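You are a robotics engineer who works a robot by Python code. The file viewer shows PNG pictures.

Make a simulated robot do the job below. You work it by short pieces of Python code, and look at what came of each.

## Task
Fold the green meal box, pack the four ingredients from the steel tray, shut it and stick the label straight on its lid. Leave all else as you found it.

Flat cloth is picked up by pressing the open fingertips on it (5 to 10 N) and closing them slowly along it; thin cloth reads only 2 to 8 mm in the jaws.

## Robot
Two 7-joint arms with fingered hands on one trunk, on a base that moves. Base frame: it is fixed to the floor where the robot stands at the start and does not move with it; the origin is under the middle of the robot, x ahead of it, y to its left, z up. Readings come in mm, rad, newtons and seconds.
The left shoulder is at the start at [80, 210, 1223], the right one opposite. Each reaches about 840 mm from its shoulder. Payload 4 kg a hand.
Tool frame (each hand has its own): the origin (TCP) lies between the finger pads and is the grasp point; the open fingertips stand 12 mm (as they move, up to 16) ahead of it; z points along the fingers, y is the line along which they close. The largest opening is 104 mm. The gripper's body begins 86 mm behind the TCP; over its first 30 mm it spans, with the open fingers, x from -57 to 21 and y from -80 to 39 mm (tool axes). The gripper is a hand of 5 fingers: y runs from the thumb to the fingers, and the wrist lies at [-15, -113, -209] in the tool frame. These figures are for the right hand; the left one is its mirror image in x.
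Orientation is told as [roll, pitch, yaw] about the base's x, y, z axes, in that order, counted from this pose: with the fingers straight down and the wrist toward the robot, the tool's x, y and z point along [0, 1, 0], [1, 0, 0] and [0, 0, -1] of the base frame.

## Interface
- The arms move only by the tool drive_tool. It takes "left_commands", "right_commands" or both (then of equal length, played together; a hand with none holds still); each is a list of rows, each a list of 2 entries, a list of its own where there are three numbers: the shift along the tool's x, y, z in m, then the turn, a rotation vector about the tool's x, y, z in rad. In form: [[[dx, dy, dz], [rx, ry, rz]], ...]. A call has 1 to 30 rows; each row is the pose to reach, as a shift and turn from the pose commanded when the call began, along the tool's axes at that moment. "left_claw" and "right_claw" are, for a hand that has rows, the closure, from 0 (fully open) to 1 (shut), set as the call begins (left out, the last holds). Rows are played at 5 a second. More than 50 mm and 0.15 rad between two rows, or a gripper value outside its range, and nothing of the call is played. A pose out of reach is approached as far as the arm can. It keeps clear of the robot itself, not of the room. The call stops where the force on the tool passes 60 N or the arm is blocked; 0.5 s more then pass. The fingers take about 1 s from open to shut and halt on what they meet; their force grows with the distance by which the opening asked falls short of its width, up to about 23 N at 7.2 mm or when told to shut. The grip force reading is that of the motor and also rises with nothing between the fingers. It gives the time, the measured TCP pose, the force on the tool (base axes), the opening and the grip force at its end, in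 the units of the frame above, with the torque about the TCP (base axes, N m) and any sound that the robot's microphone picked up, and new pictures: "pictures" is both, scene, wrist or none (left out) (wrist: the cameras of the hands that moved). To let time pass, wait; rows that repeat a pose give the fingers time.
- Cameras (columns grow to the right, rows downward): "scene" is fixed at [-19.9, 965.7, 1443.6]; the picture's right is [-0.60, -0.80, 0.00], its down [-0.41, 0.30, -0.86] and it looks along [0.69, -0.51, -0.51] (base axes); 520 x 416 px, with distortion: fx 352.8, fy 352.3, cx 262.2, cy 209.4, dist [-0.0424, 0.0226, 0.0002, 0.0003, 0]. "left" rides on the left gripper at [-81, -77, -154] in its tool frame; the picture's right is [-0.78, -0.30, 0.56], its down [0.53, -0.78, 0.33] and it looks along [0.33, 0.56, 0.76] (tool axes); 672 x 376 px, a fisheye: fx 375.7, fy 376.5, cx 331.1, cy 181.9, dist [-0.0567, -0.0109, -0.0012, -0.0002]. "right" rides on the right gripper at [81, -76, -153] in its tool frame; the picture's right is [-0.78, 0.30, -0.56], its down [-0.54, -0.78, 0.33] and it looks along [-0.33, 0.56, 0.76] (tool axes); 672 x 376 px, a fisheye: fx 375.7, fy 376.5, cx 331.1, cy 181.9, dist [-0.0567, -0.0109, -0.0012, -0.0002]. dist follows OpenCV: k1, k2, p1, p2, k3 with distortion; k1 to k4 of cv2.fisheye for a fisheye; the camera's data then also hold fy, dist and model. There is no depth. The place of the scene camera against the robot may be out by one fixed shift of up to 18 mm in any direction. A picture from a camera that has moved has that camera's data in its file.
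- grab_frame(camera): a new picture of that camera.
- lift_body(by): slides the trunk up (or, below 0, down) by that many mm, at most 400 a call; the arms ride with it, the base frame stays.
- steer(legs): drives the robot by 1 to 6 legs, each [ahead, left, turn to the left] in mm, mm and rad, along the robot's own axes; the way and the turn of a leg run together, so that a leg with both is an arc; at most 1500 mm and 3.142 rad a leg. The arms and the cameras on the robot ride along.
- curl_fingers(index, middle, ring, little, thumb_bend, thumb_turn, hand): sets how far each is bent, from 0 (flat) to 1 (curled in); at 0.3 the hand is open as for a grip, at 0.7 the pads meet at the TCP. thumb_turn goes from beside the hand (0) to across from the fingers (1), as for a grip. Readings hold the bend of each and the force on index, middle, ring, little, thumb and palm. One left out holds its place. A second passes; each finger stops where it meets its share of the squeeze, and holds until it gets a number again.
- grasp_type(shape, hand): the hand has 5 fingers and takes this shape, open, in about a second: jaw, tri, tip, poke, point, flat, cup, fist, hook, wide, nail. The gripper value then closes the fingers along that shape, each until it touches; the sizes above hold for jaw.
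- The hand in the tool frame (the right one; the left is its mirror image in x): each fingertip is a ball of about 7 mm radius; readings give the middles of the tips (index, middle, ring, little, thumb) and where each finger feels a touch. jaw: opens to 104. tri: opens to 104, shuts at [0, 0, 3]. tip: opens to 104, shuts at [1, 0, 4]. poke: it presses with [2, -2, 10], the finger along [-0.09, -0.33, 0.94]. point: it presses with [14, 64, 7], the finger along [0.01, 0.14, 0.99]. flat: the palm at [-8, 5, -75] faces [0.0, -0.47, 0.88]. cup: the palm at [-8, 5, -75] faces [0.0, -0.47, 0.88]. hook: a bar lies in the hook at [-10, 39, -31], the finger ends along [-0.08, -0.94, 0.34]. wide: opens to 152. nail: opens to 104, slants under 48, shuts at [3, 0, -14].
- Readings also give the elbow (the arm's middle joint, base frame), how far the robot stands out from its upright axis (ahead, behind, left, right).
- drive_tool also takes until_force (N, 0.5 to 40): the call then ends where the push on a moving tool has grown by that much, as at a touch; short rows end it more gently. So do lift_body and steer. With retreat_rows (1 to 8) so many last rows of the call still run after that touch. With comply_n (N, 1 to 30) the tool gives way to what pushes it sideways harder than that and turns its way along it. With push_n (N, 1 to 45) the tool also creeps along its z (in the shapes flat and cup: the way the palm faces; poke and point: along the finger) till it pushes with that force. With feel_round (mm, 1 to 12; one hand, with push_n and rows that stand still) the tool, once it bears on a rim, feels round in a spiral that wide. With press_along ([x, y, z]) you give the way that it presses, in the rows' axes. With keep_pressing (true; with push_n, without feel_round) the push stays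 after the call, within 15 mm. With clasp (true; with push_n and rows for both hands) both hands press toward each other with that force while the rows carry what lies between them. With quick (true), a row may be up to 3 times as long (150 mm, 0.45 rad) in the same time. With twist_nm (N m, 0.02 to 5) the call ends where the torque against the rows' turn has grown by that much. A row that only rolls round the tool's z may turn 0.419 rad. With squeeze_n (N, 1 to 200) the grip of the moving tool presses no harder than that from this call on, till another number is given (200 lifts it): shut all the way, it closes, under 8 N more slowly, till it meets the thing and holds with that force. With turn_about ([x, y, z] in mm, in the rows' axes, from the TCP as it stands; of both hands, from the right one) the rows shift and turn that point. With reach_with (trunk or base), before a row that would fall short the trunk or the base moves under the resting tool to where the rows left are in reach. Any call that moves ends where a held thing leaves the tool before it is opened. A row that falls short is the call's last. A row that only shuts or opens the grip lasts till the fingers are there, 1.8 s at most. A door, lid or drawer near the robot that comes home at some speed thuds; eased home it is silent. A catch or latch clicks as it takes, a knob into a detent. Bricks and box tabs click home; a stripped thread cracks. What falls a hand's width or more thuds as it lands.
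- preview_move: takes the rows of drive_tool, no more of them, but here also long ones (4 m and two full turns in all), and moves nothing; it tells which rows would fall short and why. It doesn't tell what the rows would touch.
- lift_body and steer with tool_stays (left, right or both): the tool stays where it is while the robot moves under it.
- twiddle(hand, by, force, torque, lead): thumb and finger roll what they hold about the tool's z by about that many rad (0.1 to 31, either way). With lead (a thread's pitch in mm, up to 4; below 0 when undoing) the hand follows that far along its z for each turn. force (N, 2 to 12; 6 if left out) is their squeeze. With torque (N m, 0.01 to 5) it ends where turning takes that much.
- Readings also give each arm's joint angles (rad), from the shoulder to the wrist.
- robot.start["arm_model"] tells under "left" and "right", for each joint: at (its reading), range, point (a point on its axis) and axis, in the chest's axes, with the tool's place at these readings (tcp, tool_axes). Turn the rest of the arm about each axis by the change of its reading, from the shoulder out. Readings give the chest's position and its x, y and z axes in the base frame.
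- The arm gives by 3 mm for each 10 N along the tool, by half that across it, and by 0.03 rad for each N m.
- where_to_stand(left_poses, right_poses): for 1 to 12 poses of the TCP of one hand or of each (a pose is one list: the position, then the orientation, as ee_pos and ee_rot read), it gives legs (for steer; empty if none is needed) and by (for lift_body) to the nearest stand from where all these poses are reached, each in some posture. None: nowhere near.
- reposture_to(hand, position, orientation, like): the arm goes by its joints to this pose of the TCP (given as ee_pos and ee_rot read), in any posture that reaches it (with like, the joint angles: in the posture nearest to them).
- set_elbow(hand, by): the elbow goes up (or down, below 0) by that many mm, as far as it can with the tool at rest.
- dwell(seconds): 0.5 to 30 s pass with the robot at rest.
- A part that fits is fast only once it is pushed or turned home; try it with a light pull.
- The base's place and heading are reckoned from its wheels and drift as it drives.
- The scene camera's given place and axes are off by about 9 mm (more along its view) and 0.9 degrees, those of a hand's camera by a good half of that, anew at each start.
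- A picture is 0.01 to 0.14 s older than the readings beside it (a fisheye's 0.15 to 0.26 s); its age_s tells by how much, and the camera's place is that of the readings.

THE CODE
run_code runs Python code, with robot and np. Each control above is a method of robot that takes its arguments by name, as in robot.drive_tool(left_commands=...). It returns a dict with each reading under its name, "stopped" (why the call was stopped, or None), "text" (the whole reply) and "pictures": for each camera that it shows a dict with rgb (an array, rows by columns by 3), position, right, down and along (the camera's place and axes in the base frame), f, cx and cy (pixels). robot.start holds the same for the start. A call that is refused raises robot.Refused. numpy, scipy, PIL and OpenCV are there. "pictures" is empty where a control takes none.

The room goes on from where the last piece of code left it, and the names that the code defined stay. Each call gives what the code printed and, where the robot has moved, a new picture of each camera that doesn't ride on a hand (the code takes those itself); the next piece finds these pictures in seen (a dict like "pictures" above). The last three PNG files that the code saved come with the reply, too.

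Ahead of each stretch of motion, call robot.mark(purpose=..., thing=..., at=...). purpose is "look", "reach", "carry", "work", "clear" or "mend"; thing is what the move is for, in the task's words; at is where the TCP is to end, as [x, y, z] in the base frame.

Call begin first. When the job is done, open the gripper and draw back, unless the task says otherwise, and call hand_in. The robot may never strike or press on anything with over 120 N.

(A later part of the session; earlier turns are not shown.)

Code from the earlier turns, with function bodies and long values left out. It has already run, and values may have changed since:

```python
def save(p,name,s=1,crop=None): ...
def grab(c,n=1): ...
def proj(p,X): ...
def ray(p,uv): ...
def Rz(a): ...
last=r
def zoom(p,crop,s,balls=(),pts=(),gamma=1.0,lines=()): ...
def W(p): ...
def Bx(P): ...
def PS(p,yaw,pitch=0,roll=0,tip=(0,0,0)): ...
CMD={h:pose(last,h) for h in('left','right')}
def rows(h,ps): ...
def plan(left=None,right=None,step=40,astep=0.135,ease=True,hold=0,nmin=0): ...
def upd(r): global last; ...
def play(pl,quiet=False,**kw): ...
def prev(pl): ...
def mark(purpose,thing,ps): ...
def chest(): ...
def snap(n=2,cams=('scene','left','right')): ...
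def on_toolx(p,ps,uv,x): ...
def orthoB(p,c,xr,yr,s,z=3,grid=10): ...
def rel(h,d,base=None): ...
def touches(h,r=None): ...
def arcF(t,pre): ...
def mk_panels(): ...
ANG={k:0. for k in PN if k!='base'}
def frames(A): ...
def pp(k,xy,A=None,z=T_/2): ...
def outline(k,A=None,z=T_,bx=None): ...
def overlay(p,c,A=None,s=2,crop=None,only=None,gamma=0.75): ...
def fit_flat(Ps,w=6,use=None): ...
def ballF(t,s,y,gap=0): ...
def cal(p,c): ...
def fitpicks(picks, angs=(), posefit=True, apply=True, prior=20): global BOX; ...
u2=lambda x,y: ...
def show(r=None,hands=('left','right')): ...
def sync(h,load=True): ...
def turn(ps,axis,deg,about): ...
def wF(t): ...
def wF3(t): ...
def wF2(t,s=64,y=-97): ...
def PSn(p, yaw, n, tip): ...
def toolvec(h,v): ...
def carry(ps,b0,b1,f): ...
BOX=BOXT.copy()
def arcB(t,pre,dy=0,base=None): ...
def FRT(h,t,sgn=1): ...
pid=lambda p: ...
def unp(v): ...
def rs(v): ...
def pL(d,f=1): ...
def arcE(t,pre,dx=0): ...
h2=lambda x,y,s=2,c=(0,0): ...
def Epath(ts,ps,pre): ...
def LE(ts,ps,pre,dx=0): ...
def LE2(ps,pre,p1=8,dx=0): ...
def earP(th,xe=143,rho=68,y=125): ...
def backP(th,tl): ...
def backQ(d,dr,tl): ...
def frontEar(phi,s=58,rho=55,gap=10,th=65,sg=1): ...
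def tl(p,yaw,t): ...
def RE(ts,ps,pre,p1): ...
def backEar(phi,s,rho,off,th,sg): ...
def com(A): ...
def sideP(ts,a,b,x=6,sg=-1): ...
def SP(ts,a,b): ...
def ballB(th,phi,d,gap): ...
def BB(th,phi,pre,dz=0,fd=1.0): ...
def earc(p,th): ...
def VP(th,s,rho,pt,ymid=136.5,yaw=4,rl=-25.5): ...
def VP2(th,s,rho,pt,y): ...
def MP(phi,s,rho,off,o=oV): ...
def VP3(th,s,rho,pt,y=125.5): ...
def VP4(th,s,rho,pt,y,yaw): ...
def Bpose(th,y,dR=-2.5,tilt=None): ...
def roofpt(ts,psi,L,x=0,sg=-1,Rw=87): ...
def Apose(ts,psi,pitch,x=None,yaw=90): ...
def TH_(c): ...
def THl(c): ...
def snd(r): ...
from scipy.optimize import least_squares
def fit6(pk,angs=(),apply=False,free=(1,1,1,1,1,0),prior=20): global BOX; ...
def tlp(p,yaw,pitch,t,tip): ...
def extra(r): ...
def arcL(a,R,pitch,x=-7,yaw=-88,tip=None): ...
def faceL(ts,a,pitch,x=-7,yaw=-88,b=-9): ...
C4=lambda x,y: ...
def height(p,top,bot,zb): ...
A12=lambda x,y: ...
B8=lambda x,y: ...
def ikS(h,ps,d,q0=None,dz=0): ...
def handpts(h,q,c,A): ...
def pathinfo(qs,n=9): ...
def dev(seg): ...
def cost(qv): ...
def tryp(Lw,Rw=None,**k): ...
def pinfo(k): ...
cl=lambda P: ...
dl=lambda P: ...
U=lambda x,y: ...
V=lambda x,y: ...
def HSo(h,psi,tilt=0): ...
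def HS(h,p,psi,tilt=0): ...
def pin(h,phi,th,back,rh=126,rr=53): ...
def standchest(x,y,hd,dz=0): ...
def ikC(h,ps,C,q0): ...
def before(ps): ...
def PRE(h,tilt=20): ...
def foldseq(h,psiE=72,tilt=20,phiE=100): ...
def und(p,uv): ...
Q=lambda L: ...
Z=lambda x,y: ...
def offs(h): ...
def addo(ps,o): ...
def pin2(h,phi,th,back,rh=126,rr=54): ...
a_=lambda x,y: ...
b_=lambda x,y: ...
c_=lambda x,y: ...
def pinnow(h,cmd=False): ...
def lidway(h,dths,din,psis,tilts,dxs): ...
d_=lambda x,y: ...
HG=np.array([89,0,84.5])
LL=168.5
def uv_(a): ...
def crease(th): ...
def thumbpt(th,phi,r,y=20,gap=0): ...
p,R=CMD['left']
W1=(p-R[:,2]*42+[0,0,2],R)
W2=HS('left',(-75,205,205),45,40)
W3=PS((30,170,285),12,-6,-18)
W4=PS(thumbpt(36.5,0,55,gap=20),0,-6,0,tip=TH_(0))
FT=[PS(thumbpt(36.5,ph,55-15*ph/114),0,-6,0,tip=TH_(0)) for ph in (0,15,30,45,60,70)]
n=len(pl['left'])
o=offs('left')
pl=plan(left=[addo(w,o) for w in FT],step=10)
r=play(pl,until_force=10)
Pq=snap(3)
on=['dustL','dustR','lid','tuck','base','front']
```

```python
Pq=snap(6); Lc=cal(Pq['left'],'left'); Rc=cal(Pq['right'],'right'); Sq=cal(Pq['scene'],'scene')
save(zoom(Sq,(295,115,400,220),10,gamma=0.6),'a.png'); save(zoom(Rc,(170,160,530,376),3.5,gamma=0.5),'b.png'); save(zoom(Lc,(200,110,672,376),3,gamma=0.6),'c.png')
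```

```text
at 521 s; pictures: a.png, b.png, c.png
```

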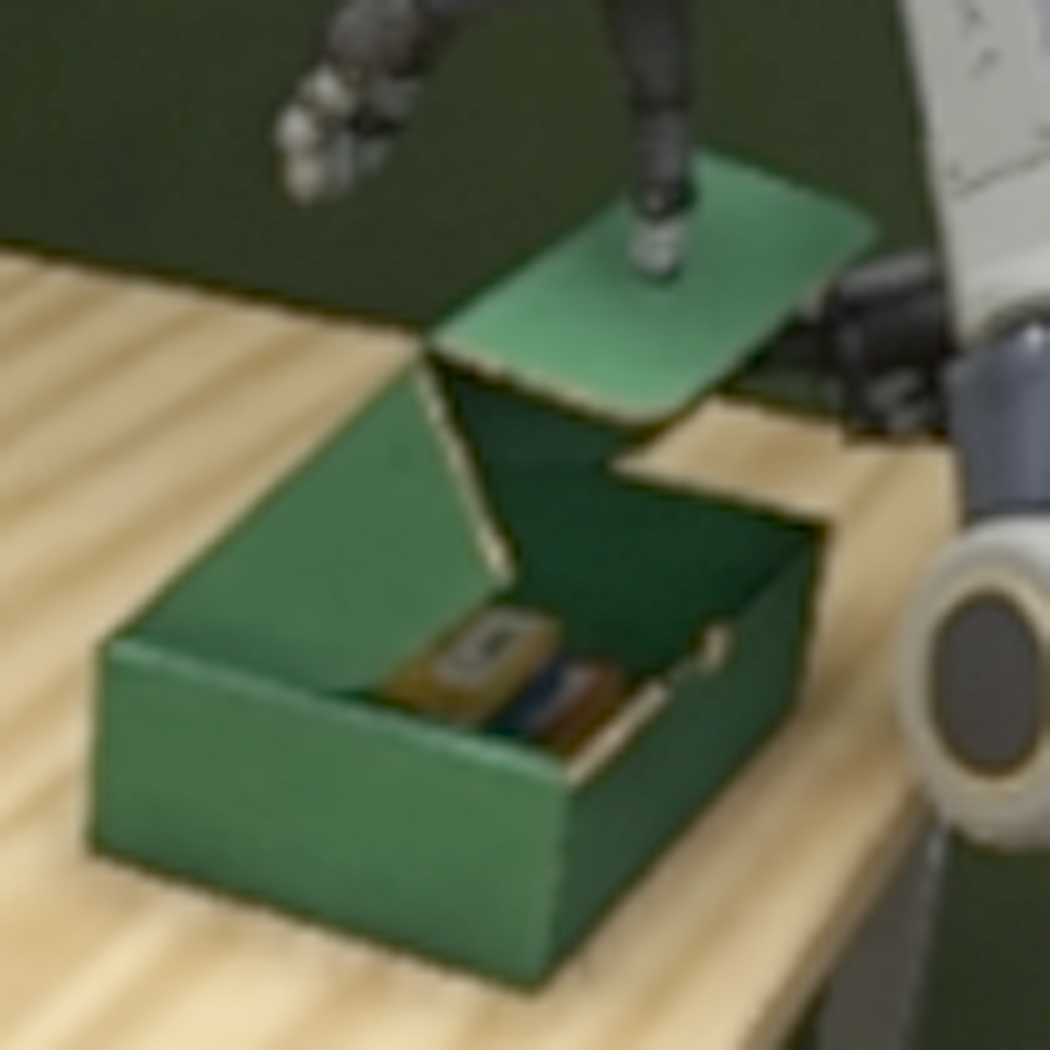

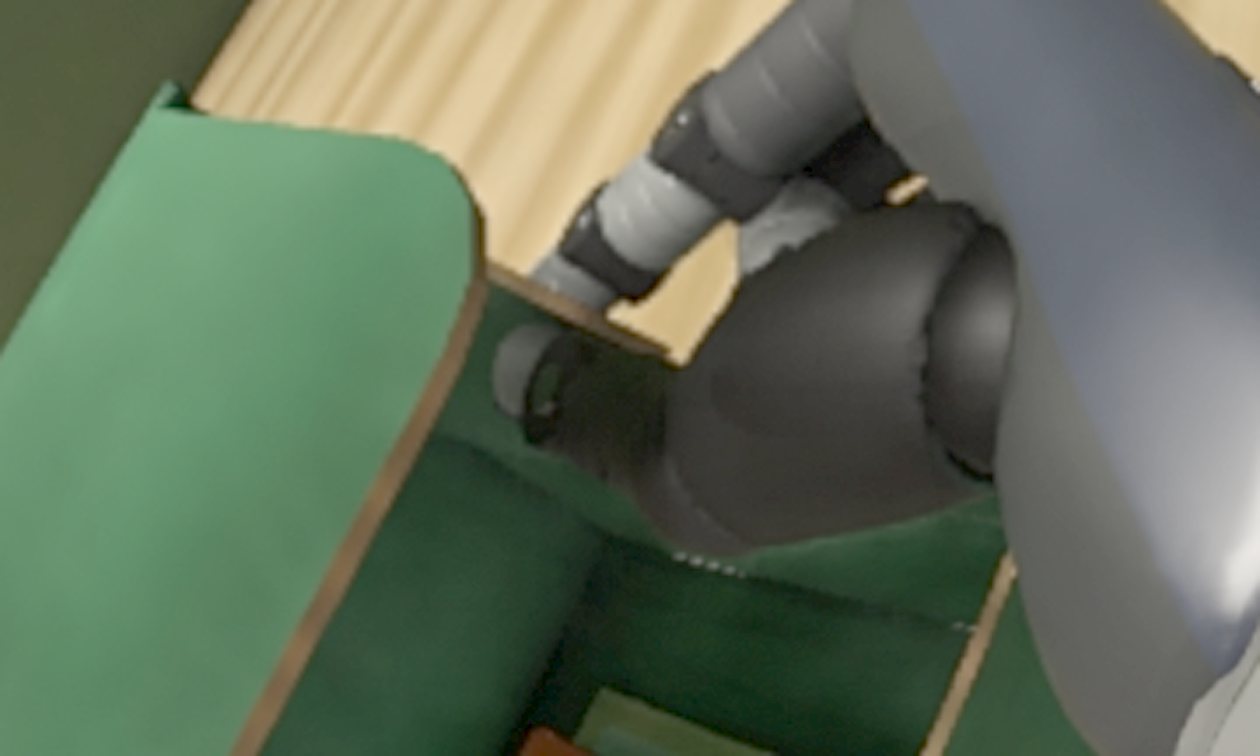

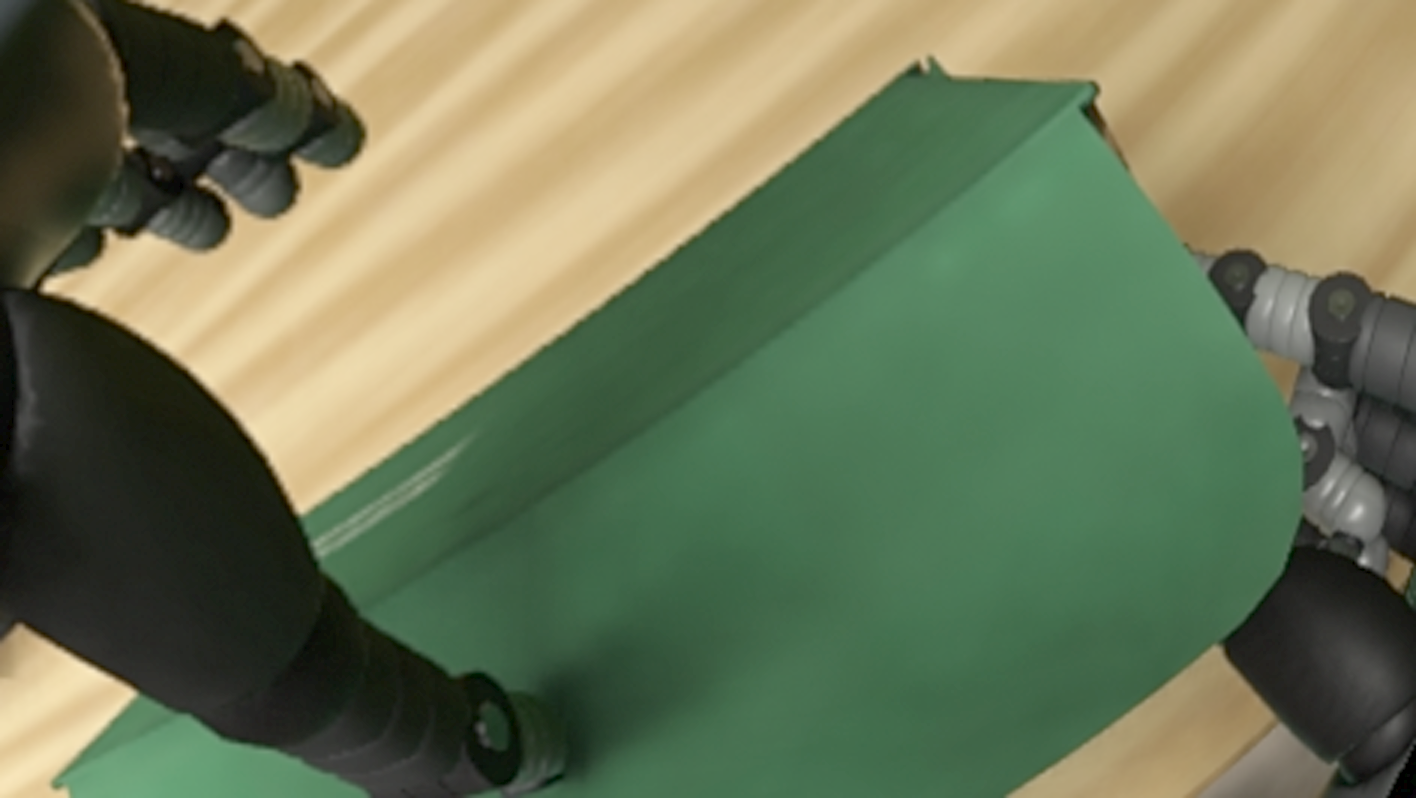

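```python
def fitE(pk,ek,angs=(),apply=False,prior=20):
    # pk: (cam,pic,panel,xy,z,uv); ek: (cam,pic,panel,xyA,xyB,z,uv) point on an edge
    def world(p,v): return W(np.asarray(p)@Rz(np.radians(v[2])).T+np.array([v[0],v[1],0]))
    cals={}
    def cc(c,p):
        if id(p) not in cals: cals[id(p)]=cal(p,c)
        return cals[id(p)]
    def f(x):
        A=dict(ANG); A.update({k:x[3+i] for i,k in enumerate(angs)}); res=[]
        for c,p,k,xy,z,uv in pk: res+=list((np.ravel(proj(cc(c,p),world(pp(k,xy,A,z),x)))-uv)*(2 if c=='scene' else 1))
        for c,p,k,a,b,z,uv in ek:
            P=world(pp(k,[a,b],A,z),x)-cc(c,p)['position']; n=np.cross(P[0],P[1]); n/=np.linalg.norm(n); res.append(370*n@ray(cc(c,p),uv)*(2 if c=='scene' else 1))
        return np.array(res+[(A[k]-ANG[k])/(prior if k not in('back','front') else 1) for k in angs])
    s=least_squares(f,np.r_[0,0,0,[ANG[k] for k in angs]]); v=s.x
    print('dx,dy,yaw',v[:3].round(1),{k:round(float(v[3+i]),1) for i,k in enumerate(angs)},'res',np.linalg.norm(s.fun[:2*len(pk)].reshape(-1,2),axis=1).round(1),s.fun[2*len(pk):2*len(pk)+len(ek)].round(1))
    if apply:
        o=W([v[0],v[1],0]); BOX[0]=o[0]; BOX[1]=o[1]; BOX[3]+=np.radians(v[2]); ANG.update({k:float(v[3+i]) for i,k in enumerate(angs)})
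    return v
s_=lambda x,y:h2(x,y,10,(295,115)); r_=lambda x,y:h2(x,y,3.5,(170,160)); l_=lambda x,y:h2(x,y,3,(200,110))
Sx,Lx,Rx_=Pq['scene'],Pq['left'],Pq['right']
pk=[('scene',Sx,'base',(87.5,128),0,s_(88,852)),('scene',Sx,'base',(-87.5,128),0,s_(538,995)),('scene',Sx,'base',(-87.5,-128),0,s_(802,705)),('scene',Sx,'lid',(340,118),1.5,s_(422,345)),('scene',Sx,'dustL',(307,191),1.5,s_(505,582)),
    ('left',Lx,'lid',(340,-118),0,l_(1096,86)),('left',Lx,'lid',(340,118),0,l_(53,783)),('left',Lx,'lid',(170,-118),0,l_(915,66)),('right',Rx_,'lid',(340,-118),0,r_(168,82)),('right',Rx_,'base',(86,-119.5),3,r_(607,538))]
ek=[('left',Lx,'tuck',(417,-90),(417,90),0,l_(1120,722)),('right',Rx_,'tuck',(417,-90),(417,90),0,r_(350,528)),('right',Rx_,'tuck',(417,-90),(417,90),0,r_(240,740)),('scene',Sx,'tuck',(340,111.6),(400,111.6),1.5,s_(600,402))]
ANG['dustL']=90
v=fitE(pk,ek,('lid','back','tuck'),apply=True)
r=upd(robot.dwell(seconds=0.5)); show(r)
print('crease',pp('lid',(340,0)).round(1),'tip',pp('tuck',(417,0)).round(1),'hinge',pp('lid',(170,0)).round(1))
Pq=snap(2); save(overlay(Pq['scene'],'scene',s=8,crop=(290,105,410,220),only=['dustL','dustR','lid','tuck','base','front']),'b.png')
```

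```text
dx,dy,yaw [-7.4 13.2  4.2] {'lid': 40.7, 'back': 88.6, 'tuck': 58.9} res [1.6 2.2 3.  1.2 0.9 0.3 2.2 5.9 3.9 2.1] [ 0.9  0.5 -0.6 -1.2]
t 523.8 stopped None []
  left tcp [  8.7   3.4 226.1] ypr [-4.1 -5.3 -0.3] err [-3.  -2.5  2.3] F [-2.6 -0.2  5.9] open 91.5 ff [0.0, 0.0, 0.1, 0.0, 6.4, 0.0]
     tips [[65.8, -7.3, 228.3], [68.5, 9.7, 228.2], [69.6, 26.0, 230.6], [68.2, 42.4, 251.6], [-48.0, 7.4, 220.3]] q [-0.422, 0.707, -0.152, 1.756, -0.286, -1.805, 0.421] elbow [-250.  152.  180.]
     mean F [-2.35 -0.87  6.03]
   touches left [(4, [-52.6, 7.7, 213.2], 'off', [-4.6, 0.3, -7.1])]
  right tcp [ -35.7 -121.2  147.9] ypr [-79.3  -0.1  76.9] err [-0.8  0.4 -1.3] F [ 0.8 -0.1 -4.6] open 0.0 ff [9.9, 0.0, 0.0, 0.0, 9.8, 0.0]
     tips [[-30.5, -124.3, 151.8], [-95.7, -129.9, 152.2], [-104.7, -130.7, 138.4], [-113.2, -130.6, 128.2], [-34.2, -111.7, 148.5]] q [0.264, -0.258, -0.799, 1.845, -1.459, -0.929, 2.747] elbow [-532. -172.  132.]
     mean F [ 0.93 -0.09 -4.6 ]
   touches right [(0, [-30.2, -119.3, 151.6], 'off', [0.3, 4.9, -0.2]), (4, [-34.0, -117.1, 149.4], 'off', [0.3, -5.3, 0.9])]
crease [-18.4   0.  216.2] tip [-94.7   0.  205.3] hinge [89.1  0.  84.5]
at 524 s; pictures: scene, b.png
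```

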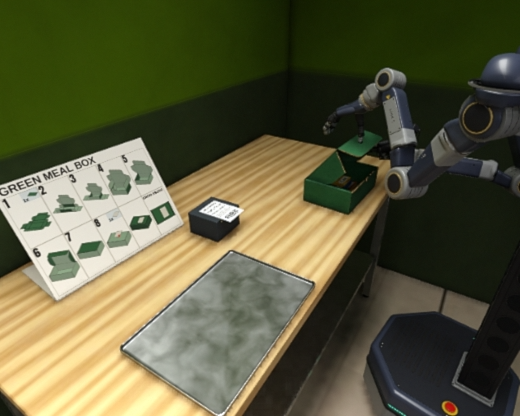

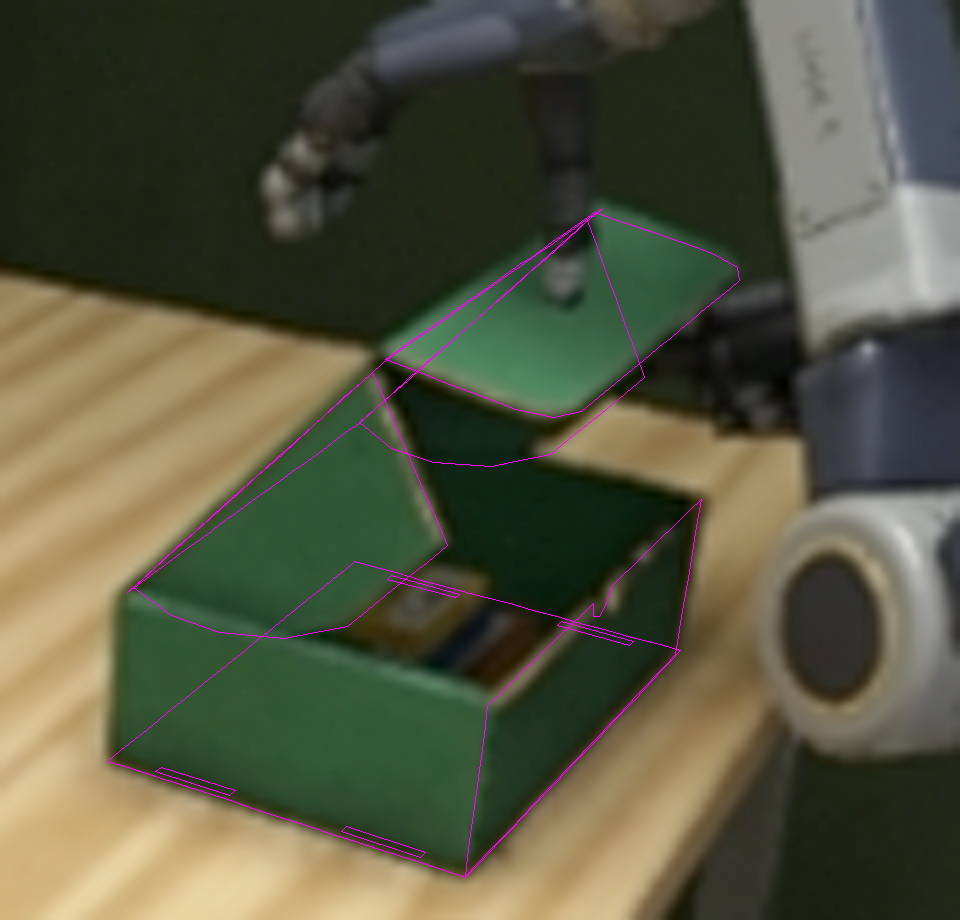

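```python
HG=pp('lid',(170,0)); C0=pp('lid',(340,0)); LL=np.linalg.norm(C0-HG)
TH0=np.degrees(np.arctan2(-(C0-HG)[0],(C0-HG)[2])); print(TH0,LL)
o=np.array([0,0,0.])
A1=[PS((-48,5,229),-3,-5.5,tip=TH_(0)),PS((-50,3,241),-2,-6,tip=TH_(0))]
mark('mend','front tuck of the lid',A1[-1])
r=play({'left':A1}); extra(r)
o=offs('left'); print(Rz(-BOX[3])@o)
CL=0.4
A2=[PS(thumbpt(TH0,28,45,y=0,gap=8),-1,-6,tip=TH_(0.2)),PS(thumbpt(TH0,28,54,y=0,gap=6),0,-6,tip=TH_(CL)),PS(thumbpt(TH0,28,58,y=0,gap=3),0,-6,tip=TH_(CL))]
r=play({'left':[addo(w,o) for w in A2]},left_claw=CL); extra(r); print(r['left_fingertips'])
Pq=snap(2); on=['dustL','dustR','lid','tuck','base','front']; ANG['tuck']=30
save(overlay(Pq['scene'],'scene',s=8,crop=(290,105,410,220),only=on),'b.png'); save(overlay(Pq['left'],'left',only=on),'a.png'); show(r,('right',))
```

```text
39.2331178864753 170.0
t 524.8 stopped None []
  left tcp [  7.8  -0.1 248.5] ypr [-2.  -5.8 -0.1] err [-1.7 -1.  -0.8] F [-0.1  0.3  0.1] open 90.8 ff [0.0, 0.0, 0.1, 0.0, 0.1, 0.0]
     tips [[65.2, -8.6, 251.2], [67.2, 8.4, 251.2], [67.7, 24.7, 253.7], [65.5, 41.1, 274.7], [-46.3, 0.3, 241.6]] q [-0.445, 0.775, -0.161, 1.745, -0.325, -1.871, 0.445] elbow [-238.  140.  196.]
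[]
[1.65 1.02 0.76]
t 525.9 stopped None []
  left tcp [-30.6   1.2 256.7] ypr [-0.2 -5.8  0. ] err [-3.6  0.1 -1.7] F [-0.4 -0.9  0.5] open 62.0 ff [0.1, 0.0, 0.0, 0.0, 0.0, 0.1]
     tips [[8.0, -4.7, 256.8], [8.5, 12.5, 256.2], [8.2, 27.7, 260.4], [9.1, 43.1, 272.6], [-67.4, 1.8, 248.8]] q [-0.489, 0.756, -0.192, 1.852, -0.384, -1.986, 0.48] elbow [-247.  134.  190.]
[]
[[-5.7, 38.4, 3.8], [11.5, 38.8, 4.5], [26.7, 38.9, 0.3], [42.1, 41.0, -11.8], [0.5, -37.4, 4.1]]
t 525.9 stopped None []
  right tcp [ -36.2 -121.9  149.3] ypr [-79.4  -0.3  76.9] err [-1.3 -0.2  0.1] F [1.7 0.2 1.5] open 0.0 ff [9.4, 0.0, 0.0, 0.0, 9.7, 0.0]
     tips [[-31.4, -125.4, 150.7], [-96.2, -130.4, 153.6], [-105.2, -131.3, 139.7], [-113.7, -131.2, 129.5], [-35.5, -112.8, 150.1]] q [0.262, -0.258, -0.799, 1.848, -1.461, -0.929, 2.745] elbow [-535. -166.  133.]
   touches right [(0, [-31.0, -121.0, 150.6], 'off', [0.4, 4.4, -0.1]), (4, [-34.6, -117.2, 150.4], 'off', [1.0, -4.4, 0.3])]
at 526 s; pictures: scene, b.png, a.png
```

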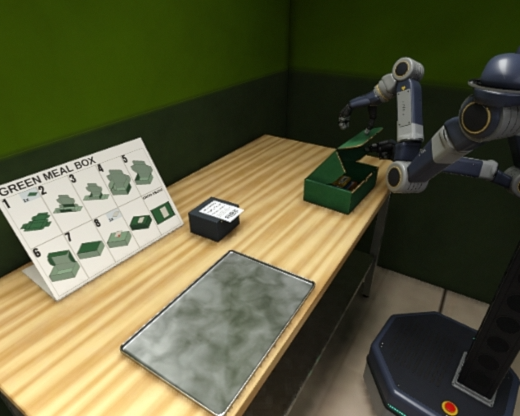

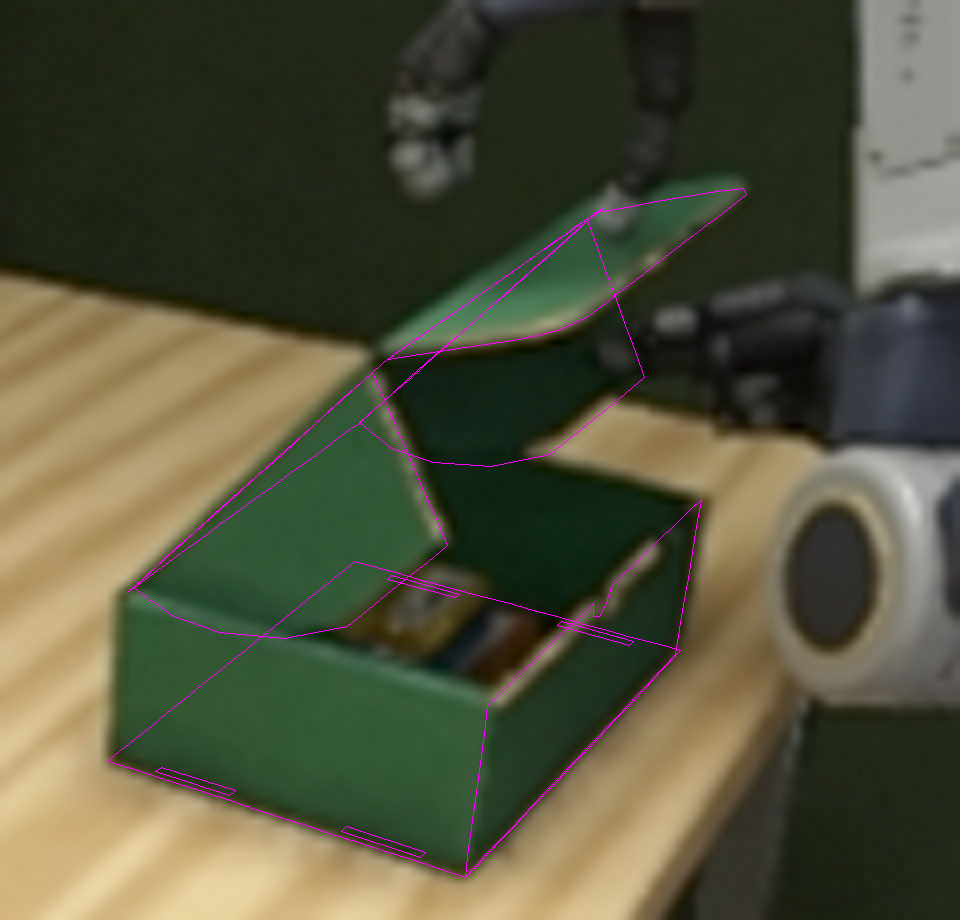

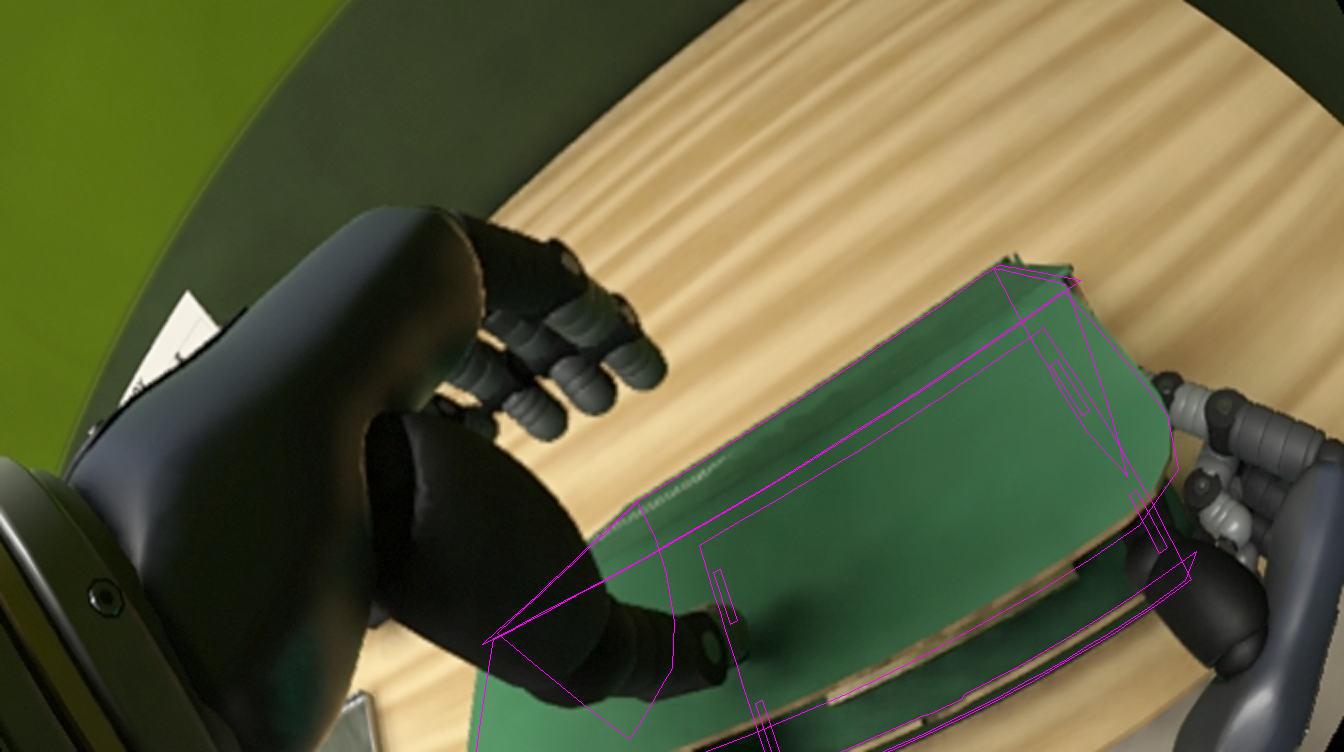

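```python
o=offs('left'); TP=(0.5,-37.4,4.1)
FT2=[PS(thumbpt(TH0,ph,r_0,y=0),0,pt,tip=TP) for ph,r_0,pt in ((33,58,-7),(45,57.5,-8),(56,57,-8),(67,56,-8),(79,55,-8))]
pl=plan(left=[addo(w,o*0.8) for w in FT2],step=9)
mark('work','front tuck of the lid',FT2[-1])
r=play(pl,until_force=9); extra(r); show(r,('right',))
ANG['tuck']=75
Pq=snap(3)
save(overlay(Pq['left'],'left',only=on),'a.png'); save(overlay(Pq['scene'],'scene',s=8,crop=(290,105,410,220),only=on),'b.png'); save(overlay(Pq['right'],'right',only=on),'c.png')
```

```text
t 528.5 stopped None []
  left tcp [-34.6  -0.2 209.1] ypr [-0.3 -7.7 -0.2] err [-2.8  0.4  0.4] F [-1.2 -0.4  4.2] open 66.9 ff [0.0, 0.1, 0.0, 0.0, 3.7, 0.1]
     tips [[4.0, -6.1, 210.5], [3.7, 10.9, 210.1], [4.1, 26.3, 213.9], [4.7, 41.7, 226.1], [-74.6, -1.5, 199.3]] q [-0.49, 0.579, -0.223, 1.887, -0.417, -1.838, 0.553] elbow [-283.  159.  156.]
   touches left [(4, [-74.5, 1.2, 192.6], 'off', [0.1, 2.7, -6.8])]
[]
t 528.5 stopped None []
  right tcp [ -36.6 -122.3  148.2] ypr [-79.2  -0.3  76.9] err [-1.6 -0.7 -1. ] F [-0.9 -0.1 -3.7] open 0.0 ff [8.7, 0.1, 0.0, 0.0, 9.2, 0.1]
     tips [[-31.7, -125.8, 149.6], [-96.5, -131.0, 152.5], [-105.6, -131.9, 138.7], [-114.0, -131.9, 128.5], [-36.4, -113.0, 147.8]] q [0.262, -0.26, -0.799, 1.847, -1.461, -0.927, 2.747] elbow [-535. -165.  135.]
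   touches right [(0, [-32.7, -121.3, 149.3], 'off', [-1.0, 4.6, -0.3]), (4, [-35.1, -118.5, 147.1], 'off', [1.4, -5.5, -0.8])]
at 529 s; pictures: scene, a.png, b.png, c.png
```

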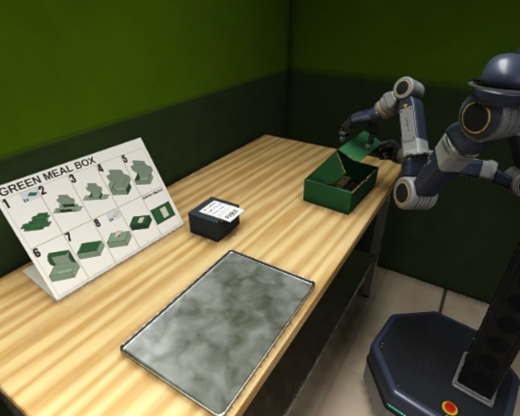

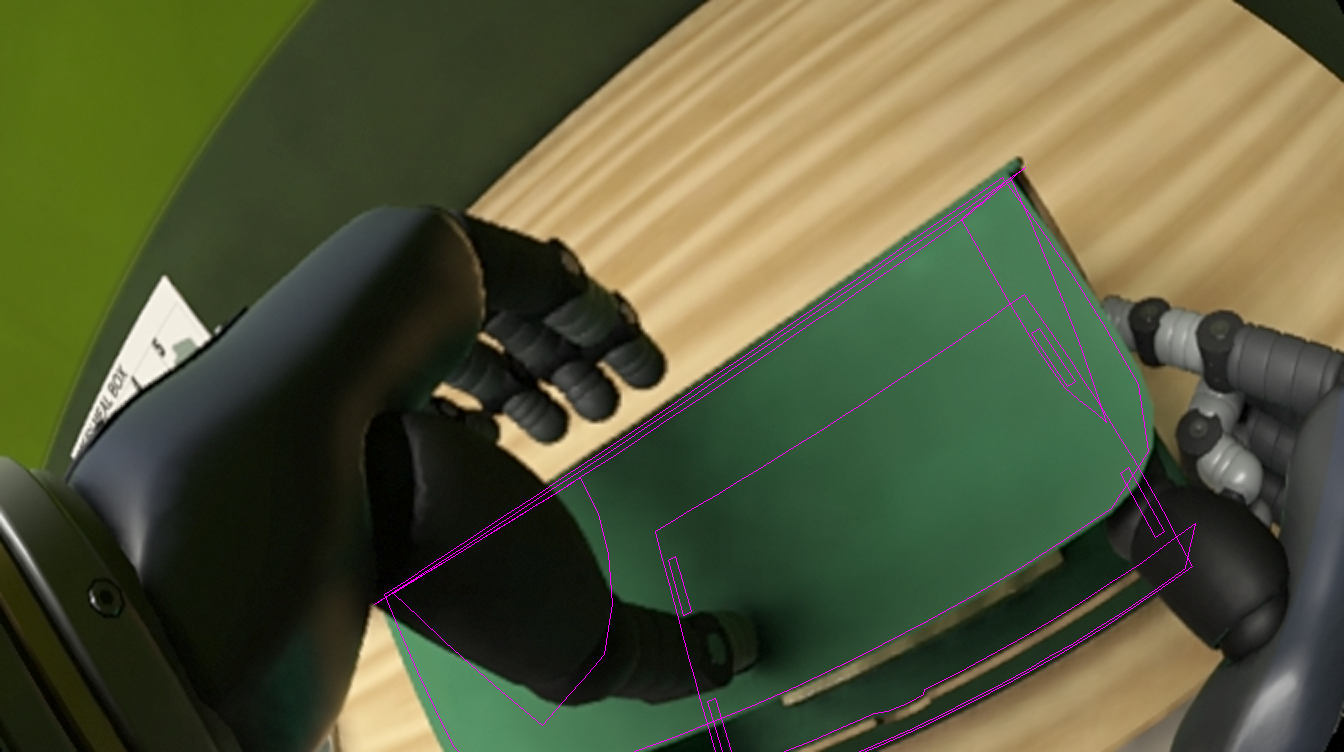

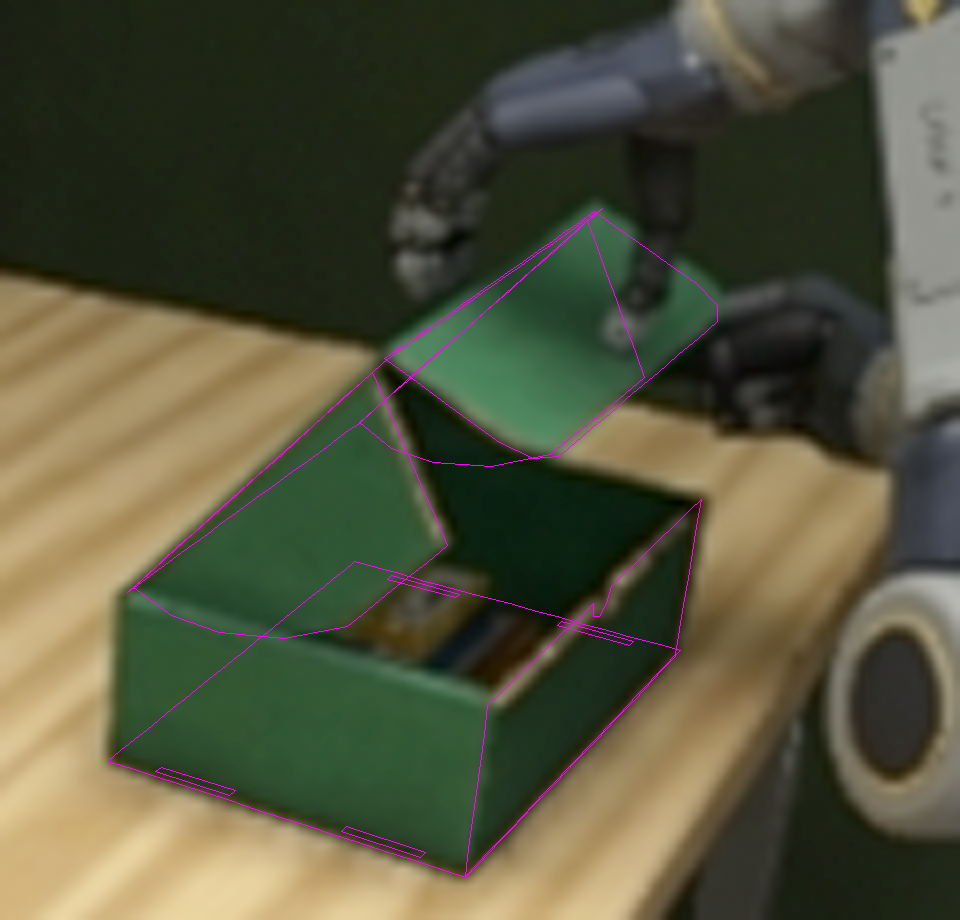

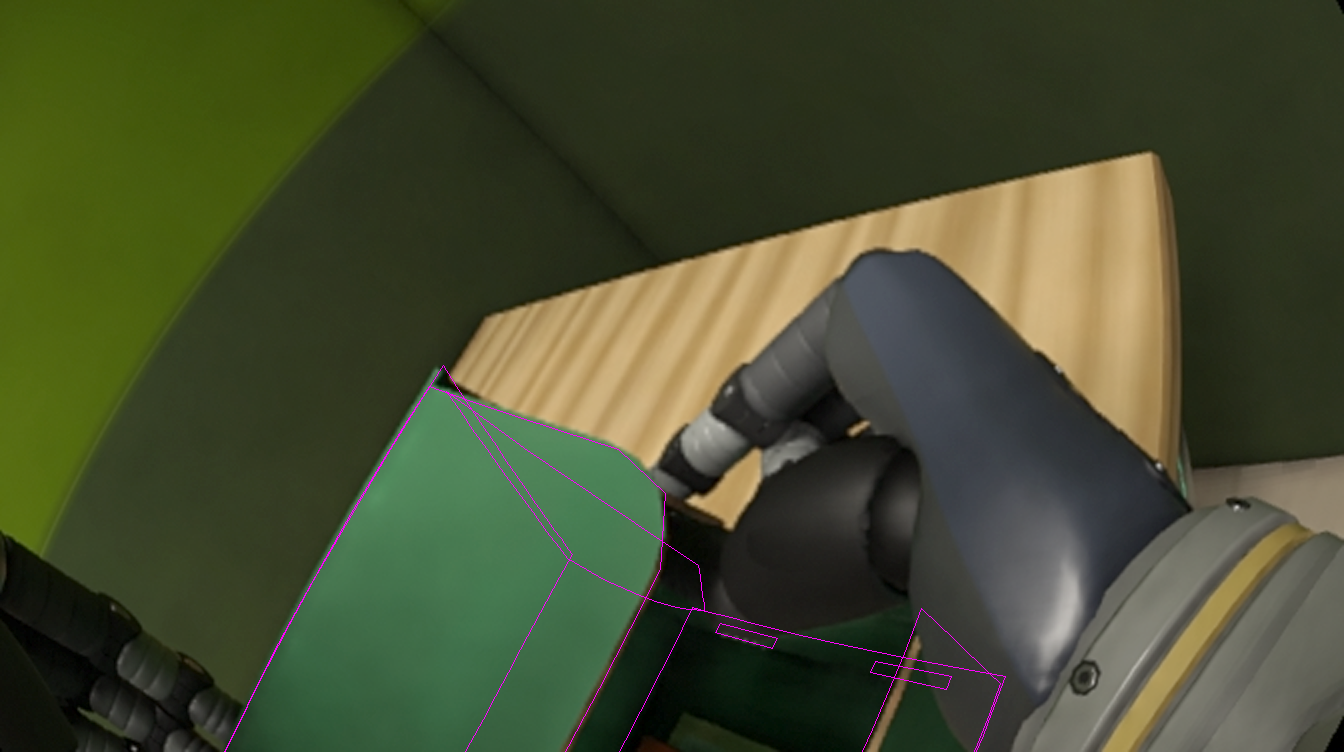

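```python
p,R=CMD['right']; bz=Rz(-BOX[3])@R[:,2]; bz[2]=0; bz/=np.linalg.norm(bz)
V1=rel('right',-bz*48+[0,0,-2]); V2=HS('right',(-105,-215,150),45,15)
pl=plan(right=[V1,V2],step=28); pl['right']=[CMD['right']]*2+pl['right']
mark('clear','right side flap',V2)
r=play(pl,right_claw=0.65); extra(r); show(r,('left',))
Pq=snap(3)
save(overlay(Pq['left'],'left',only=on),'a.png'); save(overlay(Pq['scene'],'scene',s=8,crop=(290,105,410,220),only=on),'b.png'); save(overlay(Pq['right'],'right',only=on),'c.png')
```

```text
t 532.8 stopped None []
  right tcp [-106.6 -218.1  146.2] ypr [-45.   -0.3  75. ] err [-0.3  1.3 -1.2] F [1.  0.3 0. ] open 35.4 ff [0.0, 0.1, 0.0, 0.1, 0.1, 0.1]
     tips [[-86.1, -233.0, 144.9], [-142.9, -250.5, 149.9], [-154.1, -255.5, 136.7], [-161.2, -262.7, 126.7], [-122.9, -197.4, 144.9]] q [-0.801, -0.831, 0.674, 2.046, -0.576, 0.005, 2.471] elbow [-627. -327.  232.]
[]
t 532.8 stopped None []
  left tcp [-34.6  -0.9 208.2] ypr [-0.2 -7.7 -0.1] err [-2.7 -0.3 -0.5] F [-2.2  0.3  2.5] open 63.4 ff [0.0, 0.1, 0.0, 0.0, 3.4, 0.0]
     tips [[4.0, -6.7, 209.6], [3.7, 10.3, 209.2], [4.1, 25.7, 213.1], [4.6, 41.1, 225.3], [-73.0, -0.5, 199.4]] q [-0.489, 0.579, -0.222, 1.885, -0.419, -1.836, 0.553] elbow [-283.  159.  156.]
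   touches left [(4, [-73.1, -0.4, 192.0], 'off', [-0.1, 0.2, -7.4])]
at 533 s; pictures: scene, a.png, b.png, c.png
```

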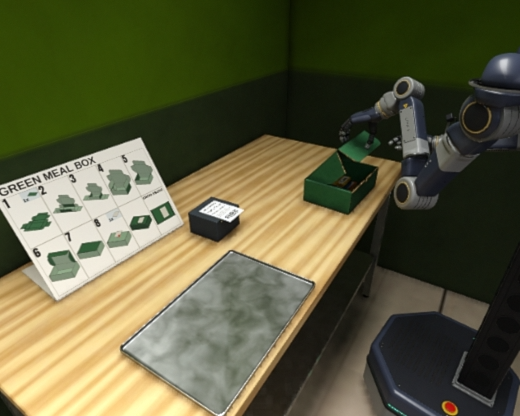

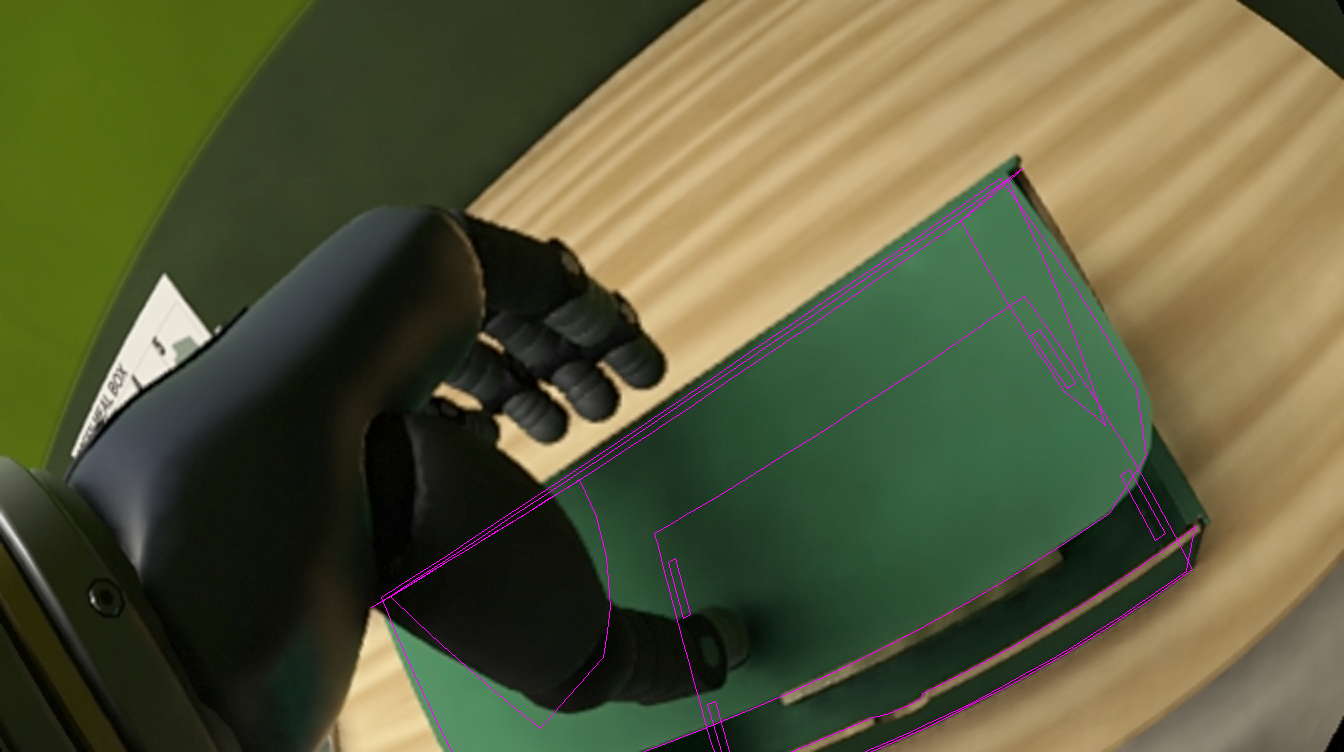

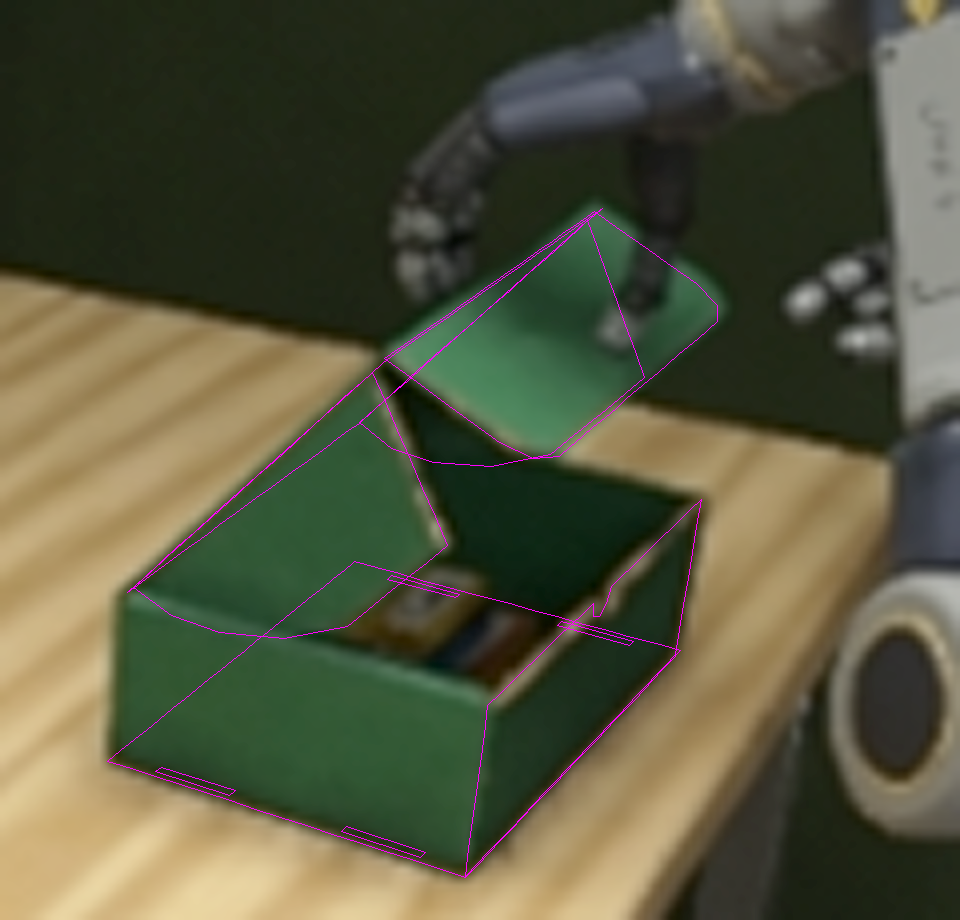

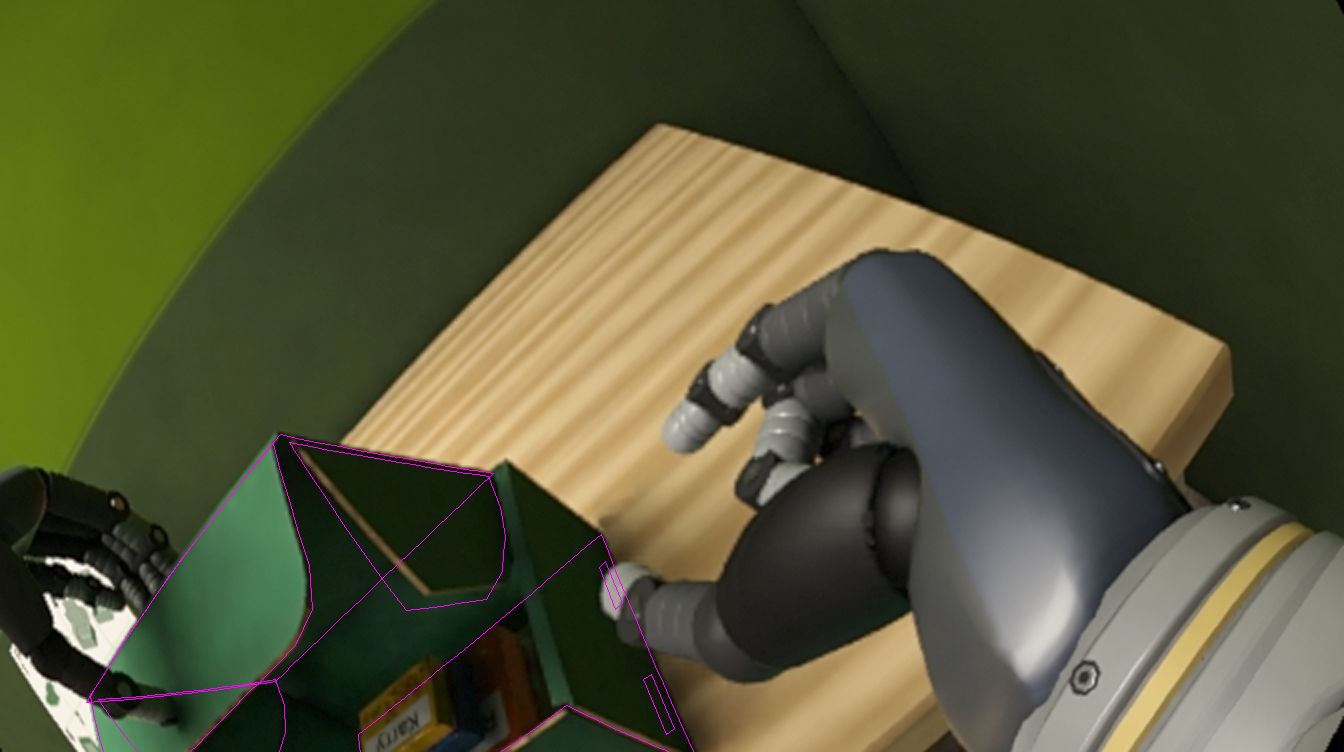

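```python
from scipy.optimize import brentq
o=offs('left'); tl_=np.array(last['left_fingertips']); TP=tl_[4]; FP=tl_[1]; print(TP,FP)
def wedge(th,phi,rr,fg):
    tp=thumbpt(th,phi,rr,y=0,gap=-1.7)
    def g(pt):
        p,R=PS(tp,0,pt,tip=TP); return (Bx(p+R@FP)-crease(th))@uv_(th)-8.5-fg
    pt=brentq(g,-60,25); return PS(tp,0,pt,tip=TP),pt
WS=[(PS(thumbpt(39.5,85,55.5,y=0,gap=-1.7),0,-8,tip=TP),-8)]+[wedge(*a) for a in [(40.5,95,54.3,2),(42,105,53,1),(43.5,112,52,0.5),(45.5,118,51,0),(50,118,51,0),(55,118,51,0)]]
print([(Bx(w[0]).round(0).tolist(),round(pt,1)) for w,pt in WS])
pl=plan(left=[addo(w,o) for w,_ in WS],step=8,astep=0.06); r=prev(pl)
if r['text'].startswith('every'):
    mark('work','lid of the meal box',WS[-1][0])
    r=play(pl,until_force=10); extra(r)
    ANG.update(tuck=116,lid=56.4,dustR=90)
    Pq=snap(3)
    save(overlay(Pq['left'],'left',only=on),'a.png'); save(overlay(Pq['scene'],'scene',s=8,crop=(290,105,410,220),only=on),'b.png'); save(overlay(Pq['right'],'right',only=on,s=3,crop=(0,150,400,376)),'c.png')
```

```text
[  0.2 -39.3   3.6] [11.3 38.   4.1]
[([-30.0, -0.0, 199.0], -8), ([-26.0, -0.0, 189.0], -8.4), ([-21.0, -0.0, 178.0], -6.4), ([-17.0, -0.0, 170.0], -4.7), ([-15.0, -0.0, 163.0], -3.3), ([-20.0, -0.0, 154.0], -7.8), ([-26.0, -0.0, 144.0], -12.8)]
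11 rows: every row is in reach
t 536.2 stopped None []
  left tcp [-25.2  -2.3 146.9] ypr [  0.2 -12.8  -0.1] err [-1.8 -2.3  1.9] F [-1.1  0.6  3. ] open 63.3 ff [0.7, 0.8, 0.1, 0.1, 3.2, 0.0]
     tips [[13.7, -8.2, 151.6], [13.6, 8.3, 152.1], [12.8, 24.6, 155.2], [12.1, 40.0, 167.4], [-62.7, -2.2, 134.7]] q [-0.476, 0.368, -0.255, 1.845, -0.508, -1.55, 0.665] elbow [-330.  191.  134.]
   touches left [(0, [9.8, -8.1, 146.1], 'off', [-3.9, 0.2, -5.5]), (1, [10.4, 9.2, 146.1], 'off', [-3.3, 1.0, -6.0]), (4, [-55.3, -1.7, 134.1], 'off', [7.4, 0.5, -0.6])]
[]
at 536 s; pictures: scene, a.png, b.png, c.png
```

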